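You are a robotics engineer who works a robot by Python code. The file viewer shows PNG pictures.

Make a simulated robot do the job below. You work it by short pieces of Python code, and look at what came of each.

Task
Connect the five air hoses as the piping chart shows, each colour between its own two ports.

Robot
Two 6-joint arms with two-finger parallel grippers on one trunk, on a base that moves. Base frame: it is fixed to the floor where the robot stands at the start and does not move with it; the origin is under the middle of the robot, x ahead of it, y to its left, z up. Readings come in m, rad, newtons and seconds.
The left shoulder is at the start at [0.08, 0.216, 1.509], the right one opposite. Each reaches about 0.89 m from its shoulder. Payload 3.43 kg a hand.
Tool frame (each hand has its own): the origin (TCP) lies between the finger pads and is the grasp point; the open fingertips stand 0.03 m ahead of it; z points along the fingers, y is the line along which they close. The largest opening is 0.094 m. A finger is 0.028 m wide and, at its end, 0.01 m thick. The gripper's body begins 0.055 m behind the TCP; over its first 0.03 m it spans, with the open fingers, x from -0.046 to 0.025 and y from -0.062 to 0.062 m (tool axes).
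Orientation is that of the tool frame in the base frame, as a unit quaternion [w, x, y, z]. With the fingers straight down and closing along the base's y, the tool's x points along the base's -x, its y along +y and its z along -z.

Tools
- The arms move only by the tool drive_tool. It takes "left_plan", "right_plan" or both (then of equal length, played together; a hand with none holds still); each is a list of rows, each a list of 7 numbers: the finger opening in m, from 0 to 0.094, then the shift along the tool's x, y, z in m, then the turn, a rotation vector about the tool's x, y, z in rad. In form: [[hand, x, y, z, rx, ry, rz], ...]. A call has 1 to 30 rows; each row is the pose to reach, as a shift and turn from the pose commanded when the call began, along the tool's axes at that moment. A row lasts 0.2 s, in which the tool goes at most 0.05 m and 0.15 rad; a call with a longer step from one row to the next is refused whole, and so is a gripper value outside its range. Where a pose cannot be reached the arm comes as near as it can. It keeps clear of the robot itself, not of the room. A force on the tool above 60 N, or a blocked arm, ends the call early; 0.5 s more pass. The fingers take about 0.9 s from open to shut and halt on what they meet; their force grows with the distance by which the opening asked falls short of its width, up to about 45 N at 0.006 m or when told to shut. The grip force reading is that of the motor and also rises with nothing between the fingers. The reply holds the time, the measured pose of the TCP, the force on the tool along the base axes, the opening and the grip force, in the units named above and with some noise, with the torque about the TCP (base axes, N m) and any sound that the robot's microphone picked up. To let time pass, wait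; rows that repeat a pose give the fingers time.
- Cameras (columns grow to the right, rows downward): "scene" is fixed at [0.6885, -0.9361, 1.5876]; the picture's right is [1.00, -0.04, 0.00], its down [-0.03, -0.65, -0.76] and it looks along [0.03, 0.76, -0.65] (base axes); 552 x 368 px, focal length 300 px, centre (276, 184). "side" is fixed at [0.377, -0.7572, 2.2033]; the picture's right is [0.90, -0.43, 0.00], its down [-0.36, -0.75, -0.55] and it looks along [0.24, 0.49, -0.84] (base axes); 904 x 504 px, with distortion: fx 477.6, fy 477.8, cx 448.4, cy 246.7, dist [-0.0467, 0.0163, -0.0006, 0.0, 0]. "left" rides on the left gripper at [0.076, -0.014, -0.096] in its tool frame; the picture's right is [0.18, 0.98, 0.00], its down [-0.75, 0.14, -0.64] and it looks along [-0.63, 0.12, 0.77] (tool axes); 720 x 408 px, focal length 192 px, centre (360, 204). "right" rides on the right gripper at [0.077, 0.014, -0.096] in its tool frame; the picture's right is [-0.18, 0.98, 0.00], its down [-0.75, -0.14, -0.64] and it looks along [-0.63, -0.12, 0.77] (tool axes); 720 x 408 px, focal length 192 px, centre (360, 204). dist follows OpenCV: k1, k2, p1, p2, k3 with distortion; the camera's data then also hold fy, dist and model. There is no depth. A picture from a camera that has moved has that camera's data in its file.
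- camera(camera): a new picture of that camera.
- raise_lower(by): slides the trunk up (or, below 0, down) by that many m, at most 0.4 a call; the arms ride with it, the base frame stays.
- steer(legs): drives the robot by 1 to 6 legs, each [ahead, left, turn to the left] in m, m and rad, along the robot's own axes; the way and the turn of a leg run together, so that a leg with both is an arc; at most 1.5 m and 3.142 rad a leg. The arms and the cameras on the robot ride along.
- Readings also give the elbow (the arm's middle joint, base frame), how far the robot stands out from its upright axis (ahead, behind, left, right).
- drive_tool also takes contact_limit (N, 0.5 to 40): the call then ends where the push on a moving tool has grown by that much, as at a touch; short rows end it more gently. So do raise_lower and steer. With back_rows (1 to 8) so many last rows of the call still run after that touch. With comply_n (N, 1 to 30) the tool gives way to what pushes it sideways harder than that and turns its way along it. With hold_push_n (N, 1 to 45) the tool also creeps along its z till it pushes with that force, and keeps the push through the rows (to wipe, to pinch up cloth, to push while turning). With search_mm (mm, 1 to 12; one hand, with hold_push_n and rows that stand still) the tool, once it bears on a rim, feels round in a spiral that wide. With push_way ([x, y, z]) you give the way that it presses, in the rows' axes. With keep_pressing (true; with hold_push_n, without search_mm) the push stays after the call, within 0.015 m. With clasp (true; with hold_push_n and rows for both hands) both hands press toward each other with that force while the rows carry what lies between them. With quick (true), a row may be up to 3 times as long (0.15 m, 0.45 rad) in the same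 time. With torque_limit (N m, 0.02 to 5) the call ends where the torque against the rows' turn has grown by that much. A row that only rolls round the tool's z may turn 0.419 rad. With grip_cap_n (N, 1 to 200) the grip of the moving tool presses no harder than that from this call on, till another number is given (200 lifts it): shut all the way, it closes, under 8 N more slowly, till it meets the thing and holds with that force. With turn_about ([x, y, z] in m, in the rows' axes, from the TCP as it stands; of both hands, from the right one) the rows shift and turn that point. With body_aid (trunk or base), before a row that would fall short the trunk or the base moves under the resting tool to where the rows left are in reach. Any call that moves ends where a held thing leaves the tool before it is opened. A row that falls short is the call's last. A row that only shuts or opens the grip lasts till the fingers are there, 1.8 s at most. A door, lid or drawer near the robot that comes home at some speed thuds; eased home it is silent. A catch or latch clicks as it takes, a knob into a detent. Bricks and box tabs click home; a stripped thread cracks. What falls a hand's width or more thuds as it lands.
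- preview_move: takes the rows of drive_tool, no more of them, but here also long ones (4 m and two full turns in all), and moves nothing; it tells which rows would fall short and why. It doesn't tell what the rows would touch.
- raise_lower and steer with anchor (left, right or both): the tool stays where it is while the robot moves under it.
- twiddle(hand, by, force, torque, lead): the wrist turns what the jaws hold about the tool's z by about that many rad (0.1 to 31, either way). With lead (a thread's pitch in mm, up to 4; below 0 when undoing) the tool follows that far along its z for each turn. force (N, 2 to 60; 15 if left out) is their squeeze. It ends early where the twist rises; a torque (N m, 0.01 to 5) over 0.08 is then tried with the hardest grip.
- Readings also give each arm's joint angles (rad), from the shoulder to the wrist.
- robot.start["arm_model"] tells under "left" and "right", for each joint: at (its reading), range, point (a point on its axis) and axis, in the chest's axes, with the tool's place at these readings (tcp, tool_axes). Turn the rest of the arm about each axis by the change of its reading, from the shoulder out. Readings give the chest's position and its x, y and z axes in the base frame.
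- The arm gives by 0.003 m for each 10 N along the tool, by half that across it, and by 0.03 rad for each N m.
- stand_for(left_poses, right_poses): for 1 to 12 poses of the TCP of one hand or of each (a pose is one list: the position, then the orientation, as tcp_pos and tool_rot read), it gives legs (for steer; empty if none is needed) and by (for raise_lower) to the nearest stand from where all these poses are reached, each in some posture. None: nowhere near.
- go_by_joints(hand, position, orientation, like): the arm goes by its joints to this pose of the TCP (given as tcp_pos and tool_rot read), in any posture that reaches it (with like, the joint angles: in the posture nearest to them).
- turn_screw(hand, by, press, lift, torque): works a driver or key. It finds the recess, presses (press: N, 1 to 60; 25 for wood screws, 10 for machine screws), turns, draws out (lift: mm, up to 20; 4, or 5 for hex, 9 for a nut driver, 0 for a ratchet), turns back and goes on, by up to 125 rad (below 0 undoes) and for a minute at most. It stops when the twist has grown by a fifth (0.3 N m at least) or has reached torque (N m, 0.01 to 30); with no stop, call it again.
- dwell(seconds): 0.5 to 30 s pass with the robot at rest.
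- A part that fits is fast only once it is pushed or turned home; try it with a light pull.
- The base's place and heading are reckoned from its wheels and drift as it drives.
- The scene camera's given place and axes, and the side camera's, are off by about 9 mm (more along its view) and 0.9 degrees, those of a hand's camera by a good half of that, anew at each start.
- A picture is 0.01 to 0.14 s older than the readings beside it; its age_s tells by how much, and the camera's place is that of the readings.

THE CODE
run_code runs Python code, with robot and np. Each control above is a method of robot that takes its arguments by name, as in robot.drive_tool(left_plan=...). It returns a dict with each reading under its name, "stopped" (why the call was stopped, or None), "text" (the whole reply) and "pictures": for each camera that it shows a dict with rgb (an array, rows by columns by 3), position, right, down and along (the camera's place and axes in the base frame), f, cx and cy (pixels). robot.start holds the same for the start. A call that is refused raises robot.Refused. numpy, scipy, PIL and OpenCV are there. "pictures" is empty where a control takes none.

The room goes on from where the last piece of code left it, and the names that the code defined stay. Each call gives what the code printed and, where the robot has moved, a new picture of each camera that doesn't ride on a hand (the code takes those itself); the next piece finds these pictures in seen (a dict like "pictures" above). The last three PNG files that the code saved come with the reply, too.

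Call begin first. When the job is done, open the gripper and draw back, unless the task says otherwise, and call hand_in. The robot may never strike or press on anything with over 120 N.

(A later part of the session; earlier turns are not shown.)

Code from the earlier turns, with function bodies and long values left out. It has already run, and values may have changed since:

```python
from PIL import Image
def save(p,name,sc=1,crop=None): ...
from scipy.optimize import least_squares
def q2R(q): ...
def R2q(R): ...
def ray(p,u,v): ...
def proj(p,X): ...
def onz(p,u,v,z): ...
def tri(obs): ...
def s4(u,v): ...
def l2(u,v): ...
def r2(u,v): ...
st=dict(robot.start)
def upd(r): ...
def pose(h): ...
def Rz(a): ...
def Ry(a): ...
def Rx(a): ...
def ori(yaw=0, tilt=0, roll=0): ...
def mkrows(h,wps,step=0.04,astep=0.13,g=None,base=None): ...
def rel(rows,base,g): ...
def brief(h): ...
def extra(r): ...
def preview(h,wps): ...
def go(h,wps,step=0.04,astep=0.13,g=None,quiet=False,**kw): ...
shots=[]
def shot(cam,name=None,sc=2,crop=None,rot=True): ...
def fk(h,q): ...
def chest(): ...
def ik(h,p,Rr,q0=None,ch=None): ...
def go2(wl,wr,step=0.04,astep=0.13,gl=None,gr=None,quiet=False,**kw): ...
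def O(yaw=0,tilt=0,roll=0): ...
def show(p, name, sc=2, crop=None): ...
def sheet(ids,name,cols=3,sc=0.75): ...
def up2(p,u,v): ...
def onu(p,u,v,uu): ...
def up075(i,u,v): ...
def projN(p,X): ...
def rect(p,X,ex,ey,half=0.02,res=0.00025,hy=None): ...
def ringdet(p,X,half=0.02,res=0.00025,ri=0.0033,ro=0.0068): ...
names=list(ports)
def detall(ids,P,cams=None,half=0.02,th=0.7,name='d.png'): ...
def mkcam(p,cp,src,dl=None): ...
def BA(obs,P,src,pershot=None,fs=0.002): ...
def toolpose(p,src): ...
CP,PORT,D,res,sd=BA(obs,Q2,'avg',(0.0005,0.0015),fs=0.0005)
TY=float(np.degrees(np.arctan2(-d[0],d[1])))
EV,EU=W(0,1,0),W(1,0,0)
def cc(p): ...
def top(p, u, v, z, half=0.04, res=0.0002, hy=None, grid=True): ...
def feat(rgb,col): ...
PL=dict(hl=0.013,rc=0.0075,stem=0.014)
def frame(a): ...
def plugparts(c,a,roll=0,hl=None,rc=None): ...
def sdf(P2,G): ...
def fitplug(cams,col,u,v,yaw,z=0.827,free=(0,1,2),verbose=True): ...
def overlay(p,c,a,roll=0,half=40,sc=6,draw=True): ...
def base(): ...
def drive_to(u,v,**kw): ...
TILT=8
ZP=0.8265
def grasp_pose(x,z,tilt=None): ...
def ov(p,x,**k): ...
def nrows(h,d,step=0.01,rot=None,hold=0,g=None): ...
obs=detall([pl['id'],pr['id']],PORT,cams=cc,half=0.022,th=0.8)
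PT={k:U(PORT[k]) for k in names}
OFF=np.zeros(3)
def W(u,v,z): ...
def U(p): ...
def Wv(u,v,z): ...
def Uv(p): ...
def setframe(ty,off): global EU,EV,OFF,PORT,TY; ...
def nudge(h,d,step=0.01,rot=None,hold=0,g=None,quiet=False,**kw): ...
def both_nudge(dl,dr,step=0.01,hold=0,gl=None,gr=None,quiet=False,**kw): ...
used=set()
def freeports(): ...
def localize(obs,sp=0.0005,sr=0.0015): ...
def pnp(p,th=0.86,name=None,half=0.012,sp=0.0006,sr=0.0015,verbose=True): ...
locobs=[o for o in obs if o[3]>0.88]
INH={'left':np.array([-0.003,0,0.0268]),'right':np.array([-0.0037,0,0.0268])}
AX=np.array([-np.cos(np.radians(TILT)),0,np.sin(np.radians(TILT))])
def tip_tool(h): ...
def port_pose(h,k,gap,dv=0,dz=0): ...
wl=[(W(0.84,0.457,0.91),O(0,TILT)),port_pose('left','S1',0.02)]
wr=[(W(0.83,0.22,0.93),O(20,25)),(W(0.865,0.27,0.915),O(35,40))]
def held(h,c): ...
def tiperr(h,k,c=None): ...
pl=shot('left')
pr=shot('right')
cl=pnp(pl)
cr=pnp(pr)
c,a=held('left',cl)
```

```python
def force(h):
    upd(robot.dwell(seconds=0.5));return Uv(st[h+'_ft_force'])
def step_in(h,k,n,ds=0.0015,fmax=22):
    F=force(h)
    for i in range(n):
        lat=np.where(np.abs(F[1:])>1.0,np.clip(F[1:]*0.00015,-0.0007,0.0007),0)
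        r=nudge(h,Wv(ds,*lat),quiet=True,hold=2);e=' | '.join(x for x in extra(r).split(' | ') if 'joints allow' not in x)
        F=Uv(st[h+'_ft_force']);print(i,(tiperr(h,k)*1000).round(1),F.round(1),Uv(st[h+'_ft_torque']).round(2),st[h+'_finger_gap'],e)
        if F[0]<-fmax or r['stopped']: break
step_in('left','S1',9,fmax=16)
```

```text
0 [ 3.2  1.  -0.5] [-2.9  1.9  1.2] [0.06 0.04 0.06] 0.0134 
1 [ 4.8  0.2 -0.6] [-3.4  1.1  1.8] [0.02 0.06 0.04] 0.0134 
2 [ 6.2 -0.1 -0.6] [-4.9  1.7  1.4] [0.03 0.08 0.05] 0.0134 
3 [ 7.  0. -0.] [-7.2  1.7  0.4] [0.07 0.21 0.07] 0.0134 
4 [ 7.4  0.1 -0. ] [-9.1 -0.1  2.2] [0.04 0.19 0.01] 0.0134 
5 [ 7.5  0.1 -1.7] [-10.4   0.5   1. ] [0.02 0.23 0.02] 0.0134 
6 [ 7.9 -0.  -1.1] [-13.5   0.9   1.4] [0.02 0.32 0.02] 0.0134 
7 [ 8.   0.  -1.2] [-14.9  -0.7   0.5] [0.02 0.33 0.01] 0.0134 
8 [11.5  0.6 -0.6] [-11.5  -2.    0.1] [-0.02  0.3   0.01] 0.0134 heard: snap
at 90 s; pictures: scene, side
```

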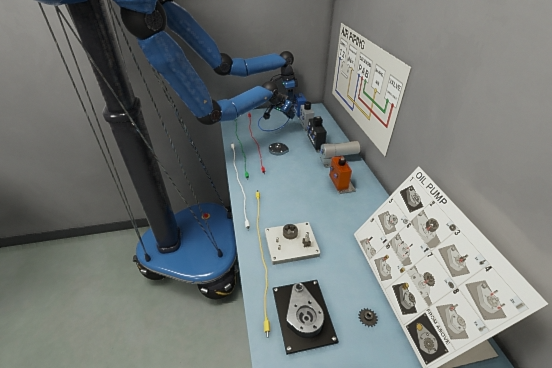

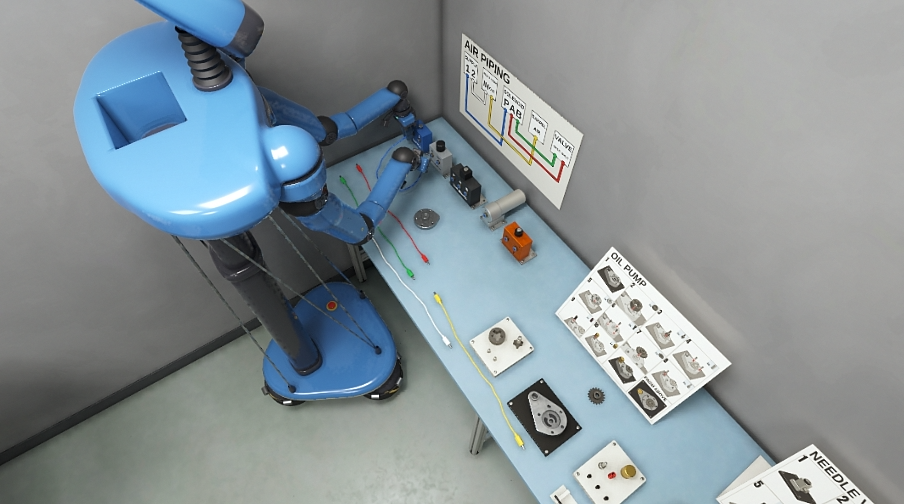

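```python
step_in('left','S1',5,fmax=19)
pl=shot('left');cl=pnp(pl);print(tiperr('left','S1',cl))
def tug(h,k,fpull=4.5):
    F=force(h)
    for i in range(14):
        ds=-0.003 if F[0]<-6 else -0.0012
        r=nudge(h,Wv(ds,0,0),quiet=True,hold=2);e=' | '.join(x for x in extra(r).split(' | ') if 'joints allow' not in x)
        F=Uv(st[h+'_ft_force']);te=tiperr(h,k);print('tug',(te*1000).round(1),F.round(1),e)
        if F[0]>fpull or te[0]<0.006 or r['stopped']: break
    return F
F=tug('left','S1')
```

```text
0 [11.6  0.5 -0.6] [-12.2  -0.6   1.2] [-0.03  0.28 -0.01] 0.0134 
1 [11.7  0.6 -0.6] [-14.8  -1.    0.5] [-0.01  0.29  0.03] 0.0134 
2 [11.7  0.5 -0.7] [-19.6  -0.3   2.3] [-0.01  0.36  0.01] 0.0134 
pnp left ['S2', 'IN'] [1.3215 0.6208 0.3623] [ 0.2087 -0.1915  0.6773] rms 0.03
[ 0.0131  0.0005 -0.0004]
tug [11.7  0.6 -0.6] [-14.8   1.9   0. ] 
tug [11.7  0.6 -0.5] [-6.9  0.7 -1.7] 
tug [11.8  0.5 -0.4] [-2.4  1.7 -4. ] 
tug [11.7  0.5 -0.4] [-1.2 -0.2 -4.4] 
tug [11.7  0.4 -0.5] [ 1.9  1.3 -4.4] 
tug [11.7  0.6 -0.4] [ 5.  -0.3 -5.2]
at 97 s; pictures: scene, side
```

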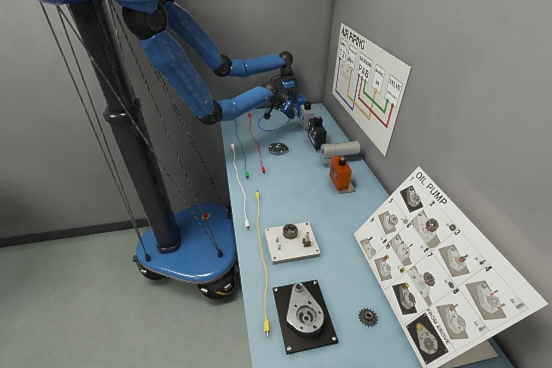

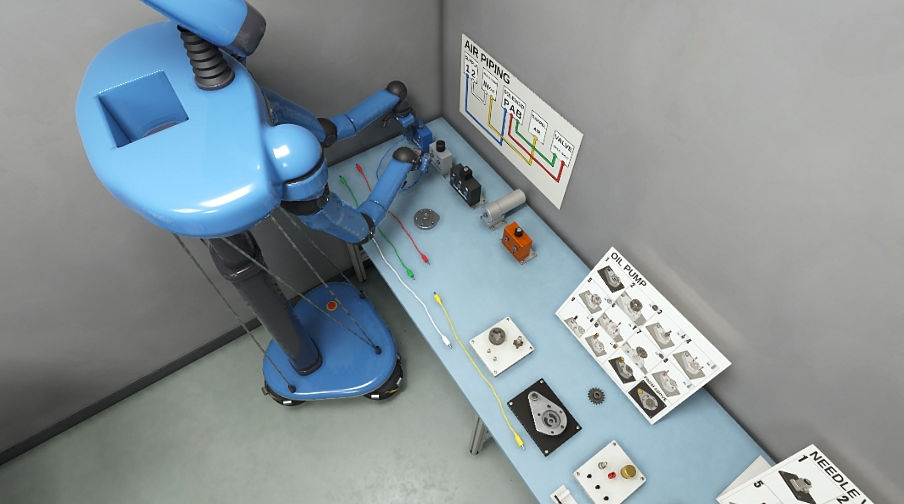

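```python
def release(h,k):
    F=force(h);nudge(h,Wv(F[0]*0.00035,F[1]*0.00012,F[2]*0.00012),hold=1,quiet=True)
    nudge(h,[0,0,0],g=0.028,hold=3)
    nudge(h,Wv(-0.012,0,0.045),step=0.015,contact_limit=8)
    used.add(k)
release('left','S1')
wr=[(W(0.85,0.21,0.925),O(15,20)),(W(0.86,0.172,0.912),O(0,TILT)),port_pose('right','P',0.018)]
wl=[(W(0.86,0.44,0.98),O(0,20)),(W(0.87,0.40,0.96),O(-20,30)),(W(0.885,0.345,0.93),O(-35,40))]
r=go2(wl,wr,step=0.025,gl=0.05)
upd(robot.dwell(seconds=0.7));pl=shot('left');pr=shot('right');show(pl,'l.png');show(pr,'r.png')
cl=pnp(pl);cr=pnp(pr)
c,a=held('right',cr);print('tip-port',tiperr('right','P',cr),Uv(a))
Image.fromarray(np.hstack([overlay(cl,c,a,half=30,sc=8),overlay(cl,c,a,half=30,sc=8,draw=False),overlay(cr,c,a,half=30,sc=8)])).save('d.png')
```

```text
left U [0.9127 0.4577 0.9076] F [-0.3  0.   0.3] gap 0.0283 gf 0.1 | 
left U [0.9    0.4581 0.9534] F [0.5 0.2 0.3] gap 0.0283 gf 0.0 | 
stopped: None | left joints allow a turn about the tool's z of: [2.094, -3.665] | right joints allow a turn about the tool's z of: [2.443, -3.316]
left p [0.8242 0.4709 0.9287] z [ 0.5778 -0.288  -0.7637] F [0.1, 0.0, 0.7] gap 0.0504 gf 0.1 q [0.129, 0.164, 0.0, 1.581, 0.485, -1.23, -0.799]
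right p [0.8483 0.3002 0.9073] z [ 0.1424  0.0207 -0.9896] F [0.1, -0.4, -0.6] gap 0.0135 gf 44.7 q [-0.452, 0.555, 0.0, 1.07, -0.065, -1.496, 0.457]
pnp left ['S2', 'IN'] [1.3253 0.1171 0.5071] [-0.5334 -0.5621  0.4333] rms 0.09
pnp right ['IN', 'OUT', 'B'] [ 0.2579  0.1157 -0.2054] [-0.2896 -0.0169 -0.3493] rms 0.05
tip-port [-0.0169  0.0004  0.0003] [1.     0.0048 0.0047]
at 106 s; pictures: scene, side, l.png, r.png, d.png
```

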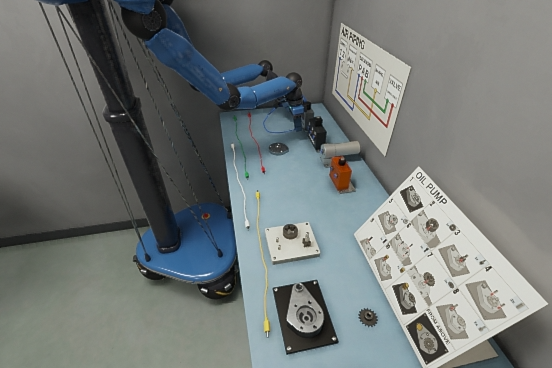

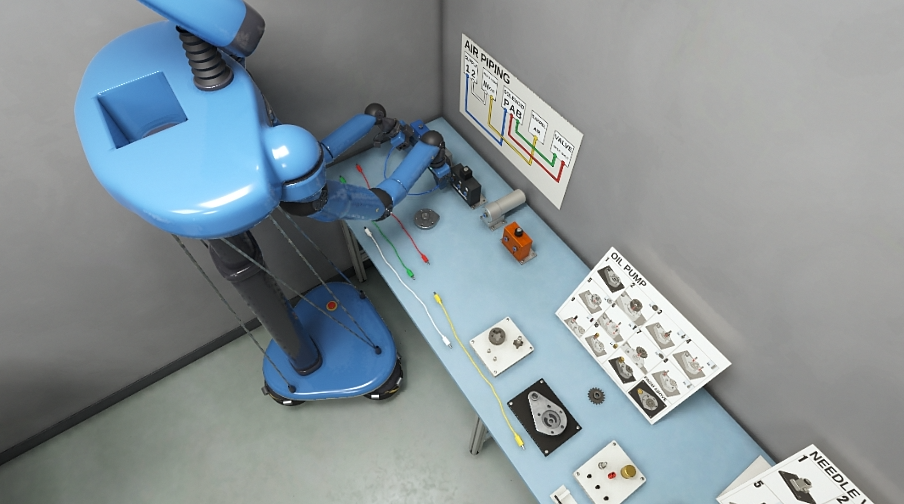

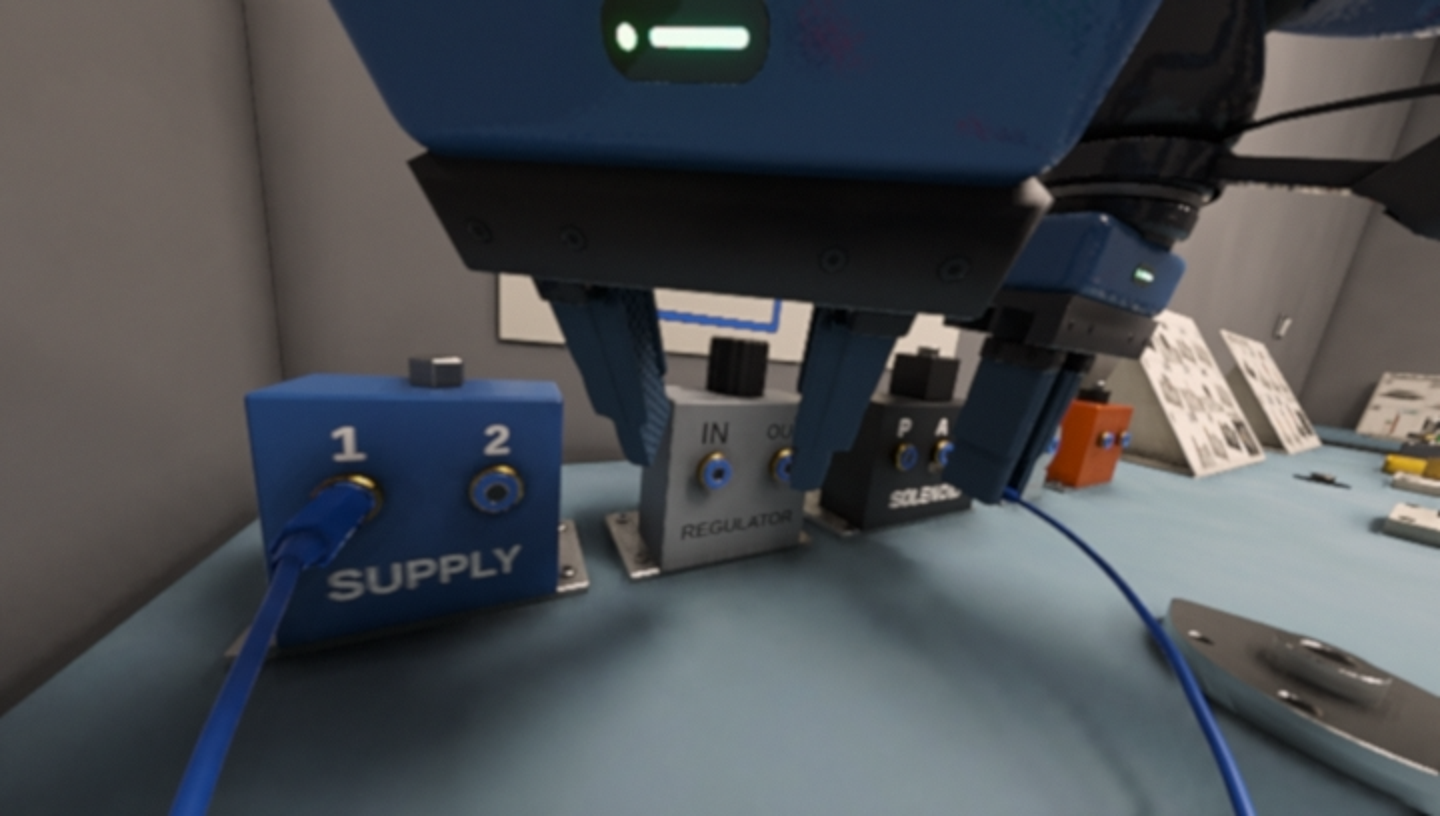

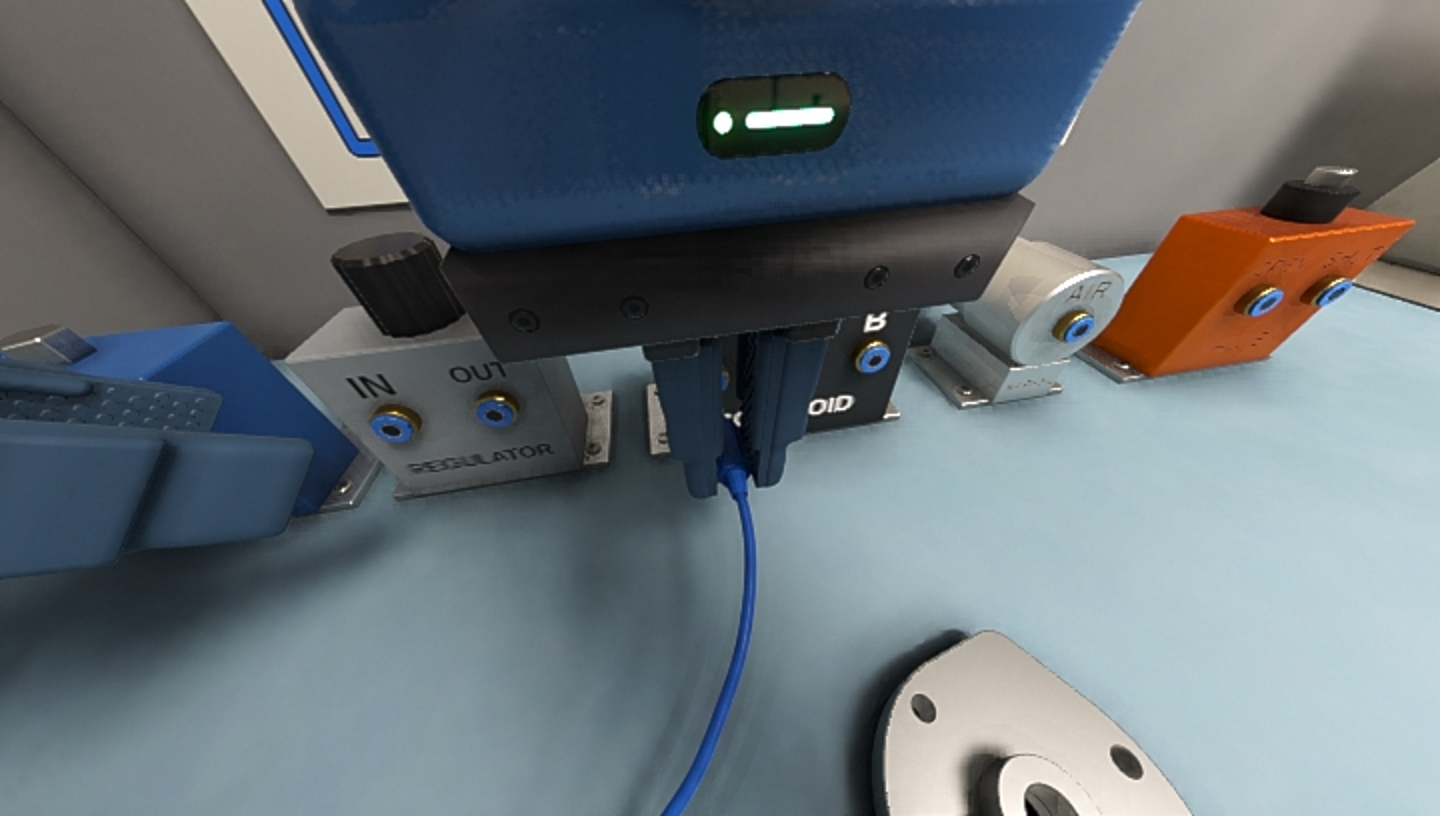

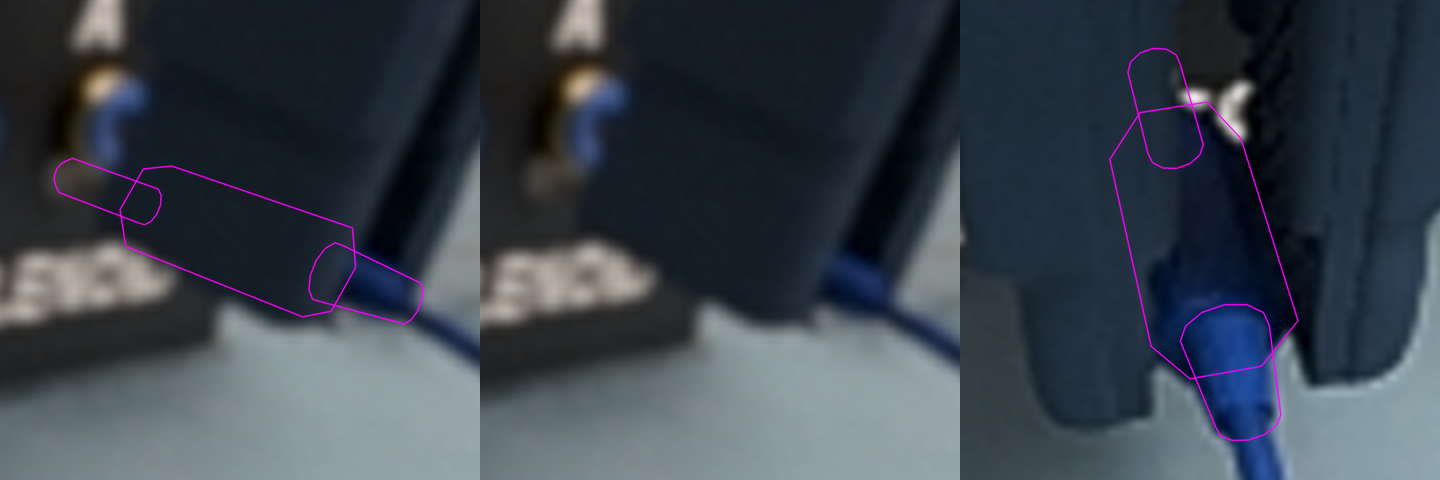

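```python
def heard(r): return ' | '.join(x for x in extra(r).split(' | ') if 'joints allow' not in x)
def insert(h,k,corr=(0,0)):
    p=shot(h);c=pnp(p);e=tiperr(h,k,c);print('before',(e*1000).round(1))
    if np.abs(e[1:]).max()>0.006: print('too far off');return False
    r=nudge(h,Wv(-0.004-e[0],-e[1]+corr[0],-e[2]+corr[1]),step=0.004,hold=1,contact_limit=5,quiet=True)
    if r['stopped']: return False
    F0=force(h);p=shot(h);c=pnp(p);e=tiperr(h,k,c);print('near',(e*1000).round(1),F0.round(1))
    bias=e-tiperr(h,k)
    lat=np.clip(-e[1:]+np.array(corr),-0.0015,0.0015);snap=False;after=0
    for i in range(24):
        r=nudge(h,Wv(0.002,*lat),quiet=True,hold=2);t=heard(r)
        F=Uv(st[h+'_ft_force']);d=tiperr(h,k)+bias*[1,0,0]
        print(i,(d*1000).round(1),F.round(1),st[h+'_finger_gap'],t)
        lat=np.where(np.abs(F[1:])>1.2,np.clip(F[1:]*0.00015,-0.0007,0.0007),0)
        if 'snap' in t: snap=True
        if r['stopped']: return False
        if d[0]<0.003 and F[0]<-7:
            print('on the rim');nudge(h,Wv(-0.008,0,0),step=0.004);return False
        if snap and F[0]<-14: break
        if F[0]<-26: print('no snap');return False
    if not snap: return False
    F=tug(h,k,3.5)
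    return bool(F[0]>3.5 and tiperr(h,k)[0]+bias[0]>0.0095)
ok=insert('right','P',corr=(0,-0.0004));print(ok)
```

```text
pnp right ['IN', 'OUT', 'B'] [ 0.2579  0.1157 -0.2054] [-0.2896 -0.0169 -0.3493] rms 0.05
before [-16.9   0.4   0.3]
pnp right ['IN', 'OUT', 'B'] [ 0.3529  0.0279 -0.3871] [ 0.8212  0.153  -0.7822] rms 0.05
near [-3.3 -1.  -0.7] [ 0.5 -0.5  0. ]
0 [-1.6  0.8  0.1] [1.  0.2 0.1] 0.0135 
1 [ 0.8  1.4 -0.4] [0.3 0.1 1.6] 0.0135 
2 [ 3.2 -0.3 -0. ] [-1.6 -0.8  2.2] 0.0135 
3 [ 4.7 -0.7 -1.6] [-3.4 -1.5  1. ] 0.0135 
4 [ 4.1 -0.   1.4] [-4.6 -1.9  1.2] 0.0135 
5 [8.2 0.9 2. ] [-4.2 -1.2  1.6] 0.0135 
6 [8.6 0.8 2. ] [-5.1  0.3  2.5] 0.0135 
7 [ 7.8 -0.1  0.2] [-8.9 -0.2 -1.2] 0.0135 
8 [ 7.9 -0.8  1.4] [-10.1  -0.5   0.4] 0.0135 
9 [10.4 -0.4  0.7] [-13.    0.2   0.8] 0.0135 
10 [10.9 -0.5  0.6] [-14.9   0.7   2. ] 0.0135 
11 [14.6  0.  -0. ] [-10.6   0.7   1.1] 0.0135 heard: snap
12 [14.7  0.1 -0.1] [-15.6  -1.    1.5] 0.0135 
tug [13.2 -0.1  0. ] [-10.   -0.2   3.5] 
tug [13.2  0.1  0.1] [-1.8  0.2 -0.5] 
tug [13.1 -0.   0. ] [-1.8 -0.5 -0.5] 
tug [13.2 -0.   0.1] [-0.2 -0.3 -2.1] 
tug [13.2  0.   0.1] [ 1.5  0.1 -2.4] 
tug [13.2  0.   0.1] [ 3.6 -0.7 -2.3] 
True
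at 122 s; pictures: scene, side
```

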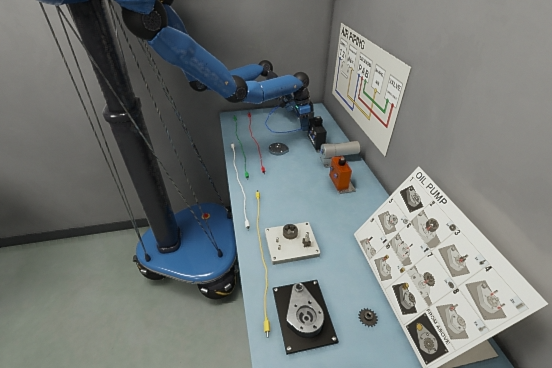

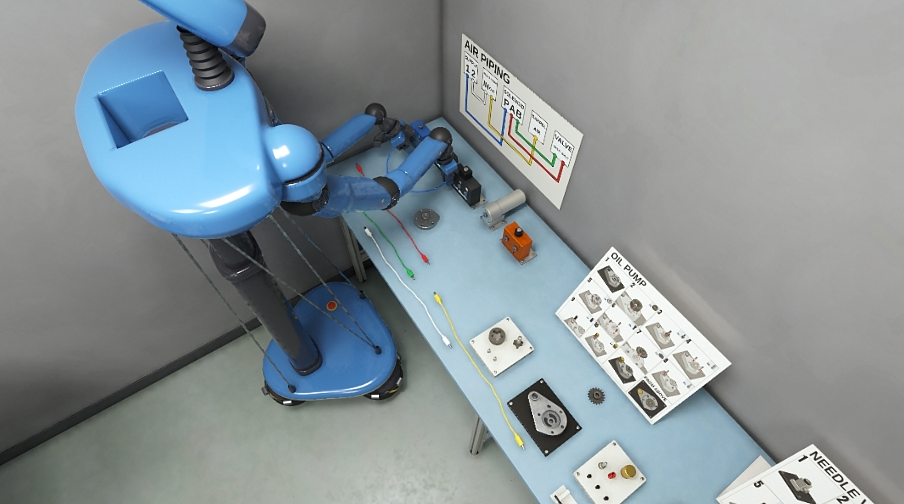

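```python
release('right','P')
r=go2([(W(0.84,0.37,0.99),O(-10,20))],[(W(0.84,0.08,0.99),O(0,TILT))],quiet=True,gl=0.04,gr=0.04)
upd(robot.raise_lower(by=0.07))
def hover(xl,xr,z=0.915):
    wl=[grasp_pose(xl,0.99),grasp_pose(xl,z)];wr=[grasp_pose(xr,0.99),grasp_pose(xr,z)]
    for h,w in(('left',wl),('right',wr)):
        q=None
        for p_,R_ in w+[grasp_pose(xl if h=='left' else xr,0.85)]:
            q,e=ik(h,p_,R_,q)
            if e>1e-4: print('IK trouble',h,U(p_),q,e);return None,None
    r=go2(wl,wr,quiet=True,gl=0.04,gr=0.04)
    upd(robot.dwell(seconds=0.5));pl=shot('left');pr=shot('right')
    a=np.hstack([top(cc(pl),xl[0],xl[1],ZP,0.06),top(cc(pr),xr[0],xr[1],ZP,0.06)]);Image.fromarray(a).save('d.png');show(pl,'l.png',1.5);show(pr,'r.png',1.5)
    print(U(pose('left')[0]),U(pose('right')[0]),heard(r))
    return pl,pr
xl=[0.6917,0.4631,90];xr=[0.6822,-0.0356,-90]
pl,pr=hover(xl,xr)
```

```text
right U [0.9115 0.1721 0.9088] F [ 0.7  0.6 -0.3] gap 0.0283 gf 0.1 | 
right U [0.8993 0.1729 0.9535] F [ 0.6 -0.1 -0.4] gap 0.0283 gf 0.2 | 
[0.6904 0.4539 0.9142] [ 0.6809 -0.0261  0.9149]
at 134 s; pictures: scene, side, d.png, l.png, r.png
```

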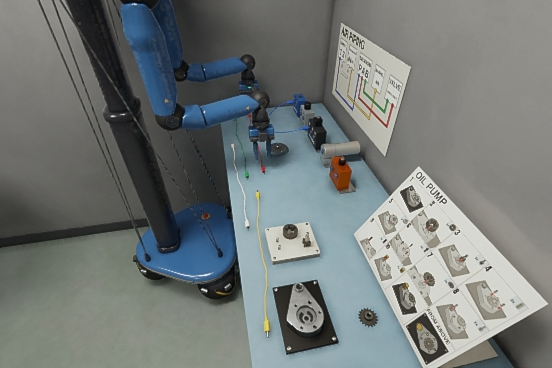

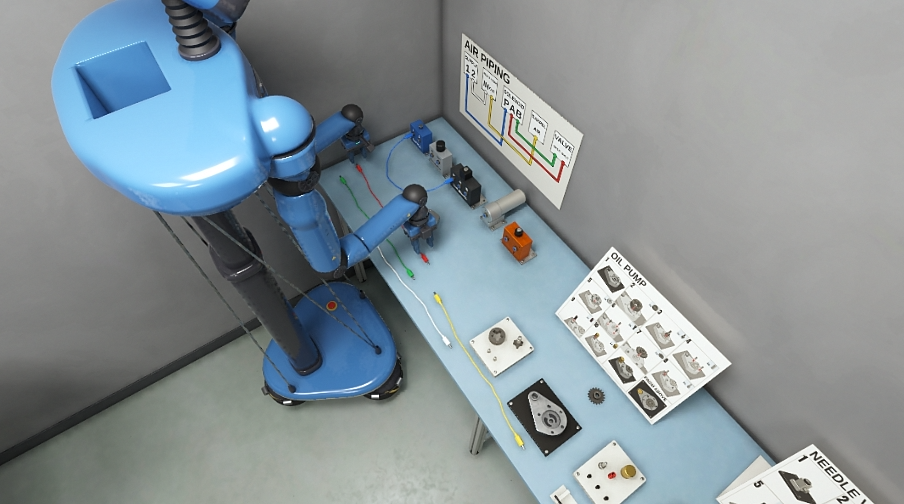

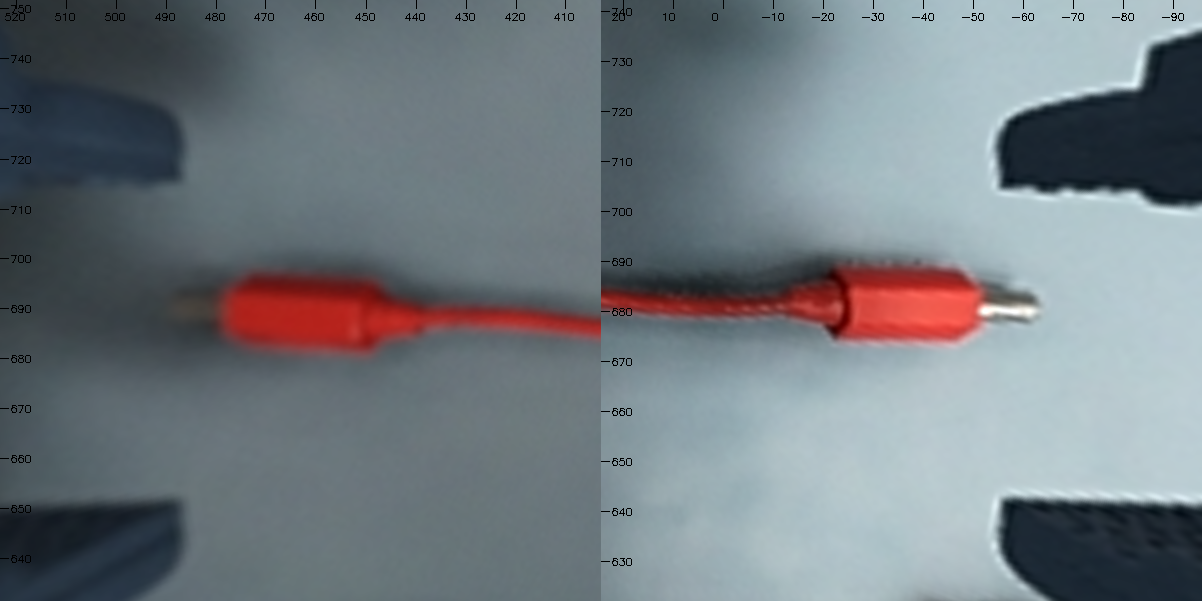

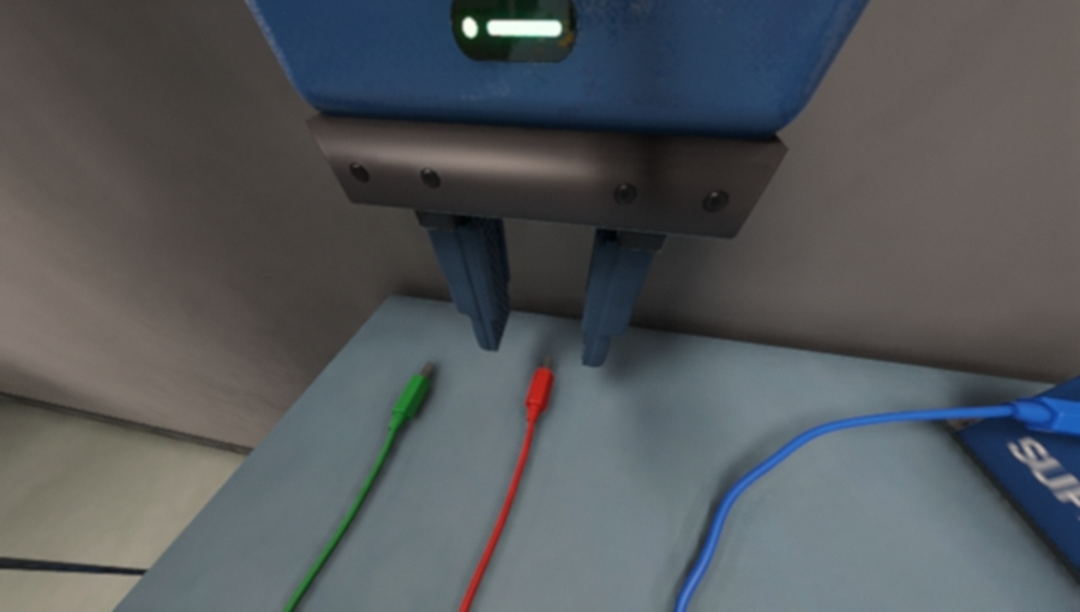

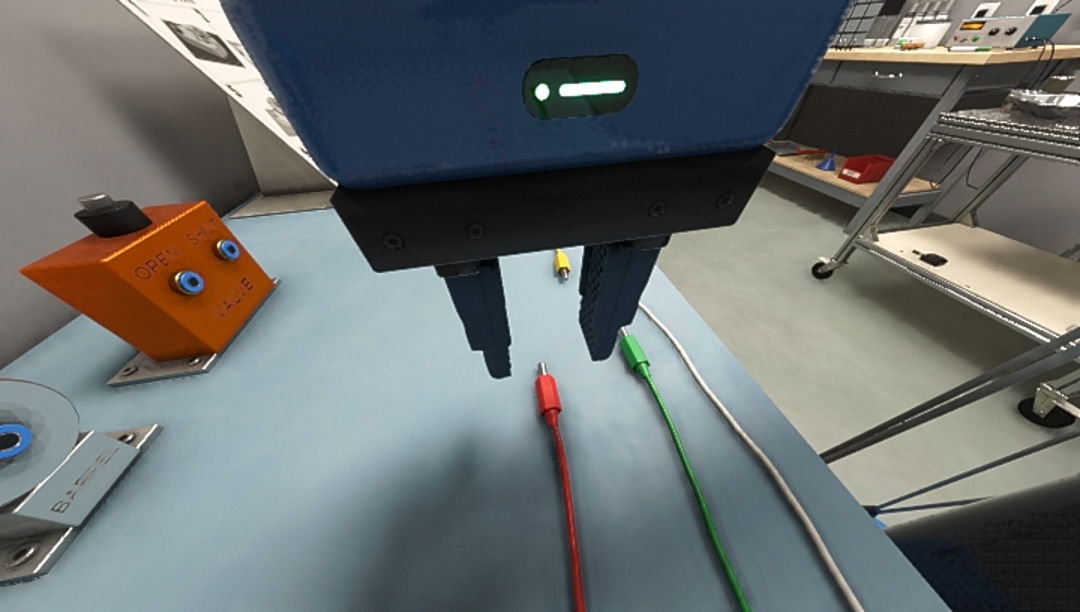

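```python
YB={'left':0.0002,'right':-0.0006}
def grasp_both(col,pl,pr,xl,xr,g=0.030):
    X={'left':fitplug([cc(pl)],col,*xl[:3],ZP),'right':fitplug([cc(pr)],col,*xr[:3],ZP)}
    r=go2([grasp_pose(X['left'],0.89),grasp_pose(X['left'],0.860)],[grasp_pose(X['right'],0.89),grasp_pose(X['right'],0.860)],step=0.02,gl=g,gr=g,quiet=True)
    if r['stopped']: return False
    upd(robot.dwell(seconds=0.5));ims=[]
    for h in('left','right'):
        p=shot(h);c=cc(p);x=fitplug([c],col,*X[h][:3],ZP);t,Rt=c['tool']
        tgt=grasp_pose(x,t[2])[0]-Rt[:,1]*YB[h];d=tgt-t;print(h,'shift',Uv(d)*1000)
        if np.linalg.norm(d)>0.007: print('too far');return False
        nudge(h,d,quiet=True)
        r=upd(robot.drive_tool(**{h+'_plan':nrows(h,[0,0,-0.014],0.001)},contact_limit=2.0))
        print(h,'touch',U(pose(h)[0]),bool(r['stopped']))
        if not r['stopped'] or abs(pose(h)[0][2]-0.8515)>0.003: return False
        nudge(h,[0,0,0.0006],quiet=True,hold=1)
        p=shot(h);c=cc(p);t,Rt=c['tool'];x=fitplug([c],col,*x[:3],t[2]-0.0261);X[h]=x
        q=Rt.T@(W(x[0],x[1],x[3])-t);print(h,'plug in tool',q,Rt.T@Rz(x[2])@EU)
        INH[h]=np.array([q[0],0.0004 if h=='left' else -0.0006,0.0257])
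    both_nudge([0,0,0],[0,0,0],gl=0.018,gr=0.018,hold=1,quiet=True)
    both_nudge([0,0,0],[0,0,0],gl=0.0,gr=0.0,hold=4)
    inhand()
    return X
def inhand(name='d.png'):
    ims=[]
    for h in('left','right'):
        c=cc(shot(h));ims.append(overlay(c,*held(h,c),half=35,sc=8))
    Image.fromarray(np.hstack(ims)).save(name)
X=grasp_both('red',pl,pr,xl,xr)
```

```text
red [ 0.6891  0.4615 87.7102  0.8265  0.0125  0.0071] ncc 0.989
red [  0.6814  -0.0349 -90.453    0.8265   0.0125   0.0071] ncc 0.973
red [ 0.6898  0.4608 87.1537  0.8265  0.0125  0.0071] ncc 0.97
left shift [-0.8241 -0.34   -0.0006]
left touch [0.6893 0.4533 0.8513] True
red [ 0.6907  0.4612 87.0367  0.8255  0.0125  0.0071] ncc 0.964
left plug in tool [-0.0044 -0.0007  0.0271] [-0.9904 -0.0068  0.1378]
red [  0.6822  -0.0364 -90.2437   0.8265   0.0125   0.0071] ncc 0.969
right shift [-1.16    0.4687  0.0009]
right touch [ 0.6828 -0.027   0.8525] True
red [  0.6811  -0.0365 -90.2782   0.8259   0.0125   0.0071] ncc 0.97
right plug in tool [-0.0048 -0.0005  0.0272] [-0.99    0.0056  0.1408]
left U [0.6893 0.4532 0.8522] F [-0.3  0.2  0.9] gap 0.0134 gf 45.5
right U [ 0.6821 -0.0279  0.8521] F [ 0.8 -0.2  1. ] gap 0.0135 gf 45.6
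stop None
at 146 s; pictures: scene, side, d.png
```

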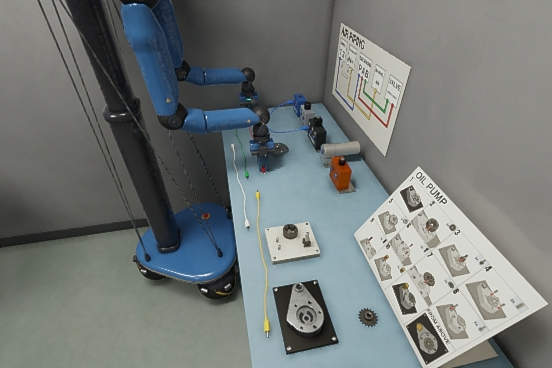

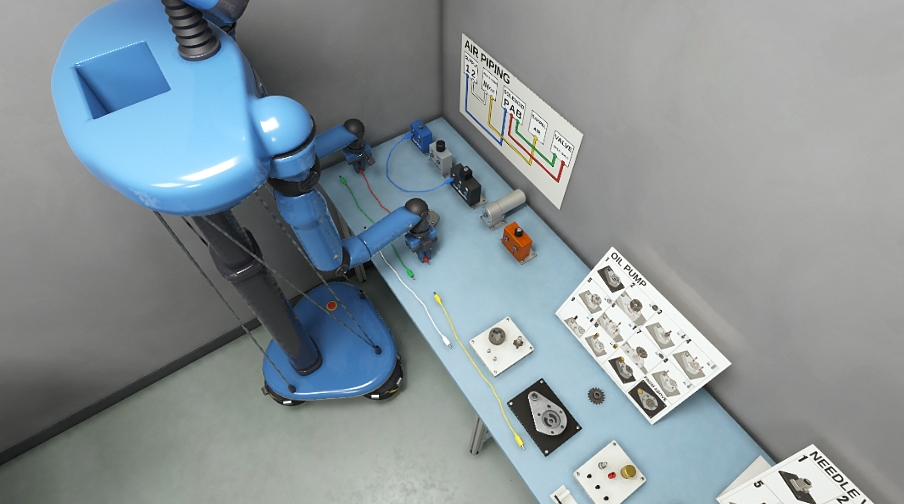

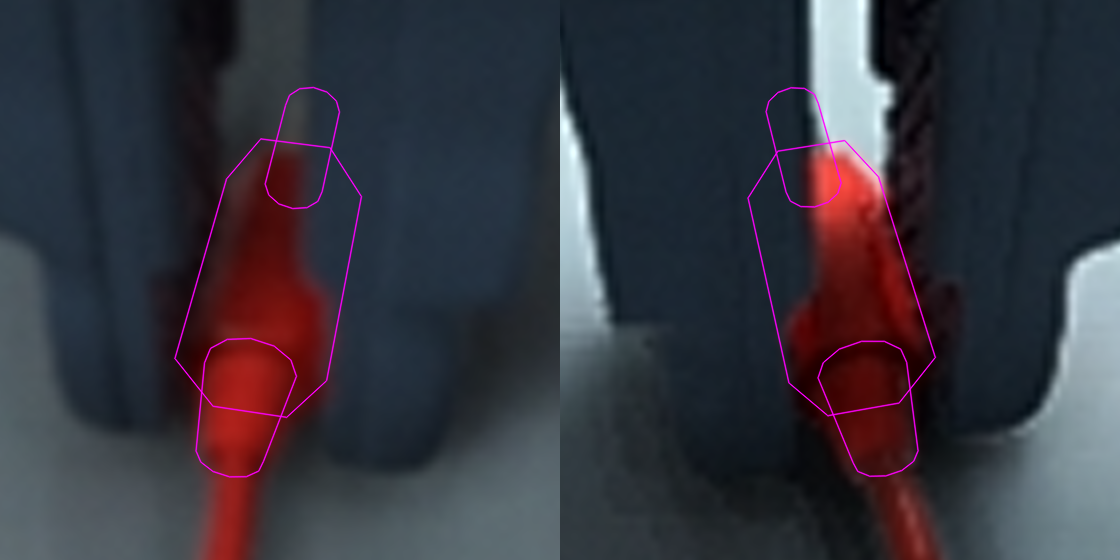

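```python
def check(h,w,dz=0):
    q=None;c,Rc=chest()
    for p_,R_ in w:
        q,e=ik(h,p_,R_,q,ch=(c+[0,0,dz],Rc))
        print(h,U(p_),q,'' if e<1e-4 else 'SHORT %.4f'%e)
wl=[(W(0.69,0.448,0.88),O(87,TILT)),(W(0.70,0.42,0.98),O(75,TILT)),(W(0.76,0.25,1.02),O(40,TILT)),(W(0.84,0.14,1.02),O(0,TILT))]
wr=[(W(0.682,-0.023,0.88),O(-90,TILT)),(W(0.70,-0.02,0.98),O(-75,TILT)),(W(0.76,-0.13,1.02),O(-40,TILT)),(W(0.84,-0.19,1.02),O(0,TILT))]
check('left',wl);check('right',wr)
check('left',[port_pose('left','A',-0.02)],-0.09);check('right',[port_pose('right','SHUT',-0.02)],-0.09)
r=go2(wl,wr,step=0.03)
upd(robot.raise_lower(by=-0.09))
r=go2([port_pose('left','A',0.02)],[port_pose('right','SHUT',0.02)],step=0.015,quiet=True)
upd(robot.dwell(seconds=0.7));pl=shot('left');pr=shot('right');show(pl,'l.png',1.5);show(pr,'r.png',1.5)
cl=pnp(pl);cr=pnp(pr);print(tiperr('left','A',cl),tiperr('right','SHUT',cr));inhand()
```

```text
left [0.69  0.448 0.88 ] [ 0.1609 -0.0639  0.      1.6177 -0.1362 -1.5232  1.3515] 
left [0.7  0.42 0.98] [ 0.0782 -0.0558  0.      1.9233 -0.1351 -1.8173  1.184 ] 
left [0.76 0.25 1.02] [-0.347   0.148   0.      1.8128 -0.1261 -1.887   0.991 ] 
left [0.84 0.14 1.02] [-0.4716  0.431   0.      1.4043 -0.0624 -1.7101  0.4487] 
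right [ 0.682 -0.023  0.88 ] [-0.2194 -0.084   0.      1.6383 -0.1358 -1.5864  1.8007] 
right [ 0.7  -0.02  0.98] [-0.218  -0.0477  0.      1.9147 -0.1455 -1.8596  1.4955] 
right [ 0.76 -0.13  1.02] [ 0.1272  0.084   0.      1.8933 -0.0798 -1.8597  0.5541] 
right [ 0.84 -0.19  1.02] [ 0.2782  0.3168  0.      1.5791  0.0375 -1.7613 -0.2581] 
left [0.9192 0.1293 0.9069] [-0.4272  0.6915  0.      0.8889 -0.0566 -1.4529  0.4198] 
right [ 0.919  -0.1991  0.9066] [ 0.2557  0.5461  0.      1.1424  0.0338 -1.5532 -0.2435] 
stopped: None | left joints allow a turn about the tool's z of: [3.316, -2.443] | right joints allow a turn about the tool's z of: [3.142, -2.618]
left p [0.8102 0.2627 1.0193] z [ 0.1402  0.0241 -0.9898] F [-0.4, -0.5, -0.5] gap 0.0134 gf 44.4 q [-0.475, 0.424, 0.0, 1.417, -0.066, -1.714, 0.45]
right p [ 0.861  -0.0637  1.0199] z [ 0.1384  0.0219 -0.9901] F [-0.6, 0.0, 0.5] gap 0.0135 gf 45.0 q [0.278, 0.314, 0.0, 1.583, 0.038, -1.763, -0.253]
pnp left ['S2', 'OUT', 'B', 'AIR'] [ 0.3479 -0.1409 -0.1739] [-0.7324 -0.0964 -2.1351] rms 0.09
pnp right ['AIR', 'OPEN'] [-0.0328 -0.7079 -0.4379] [-0.3665  0.0994 -0.2831] rms 0.02
[-0.0216  0.0005 -0.0007] [-0.0206 -0.0011 -0.0007]
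at 154 s; pictures: scene, side, l.png, r.png, d.png
```

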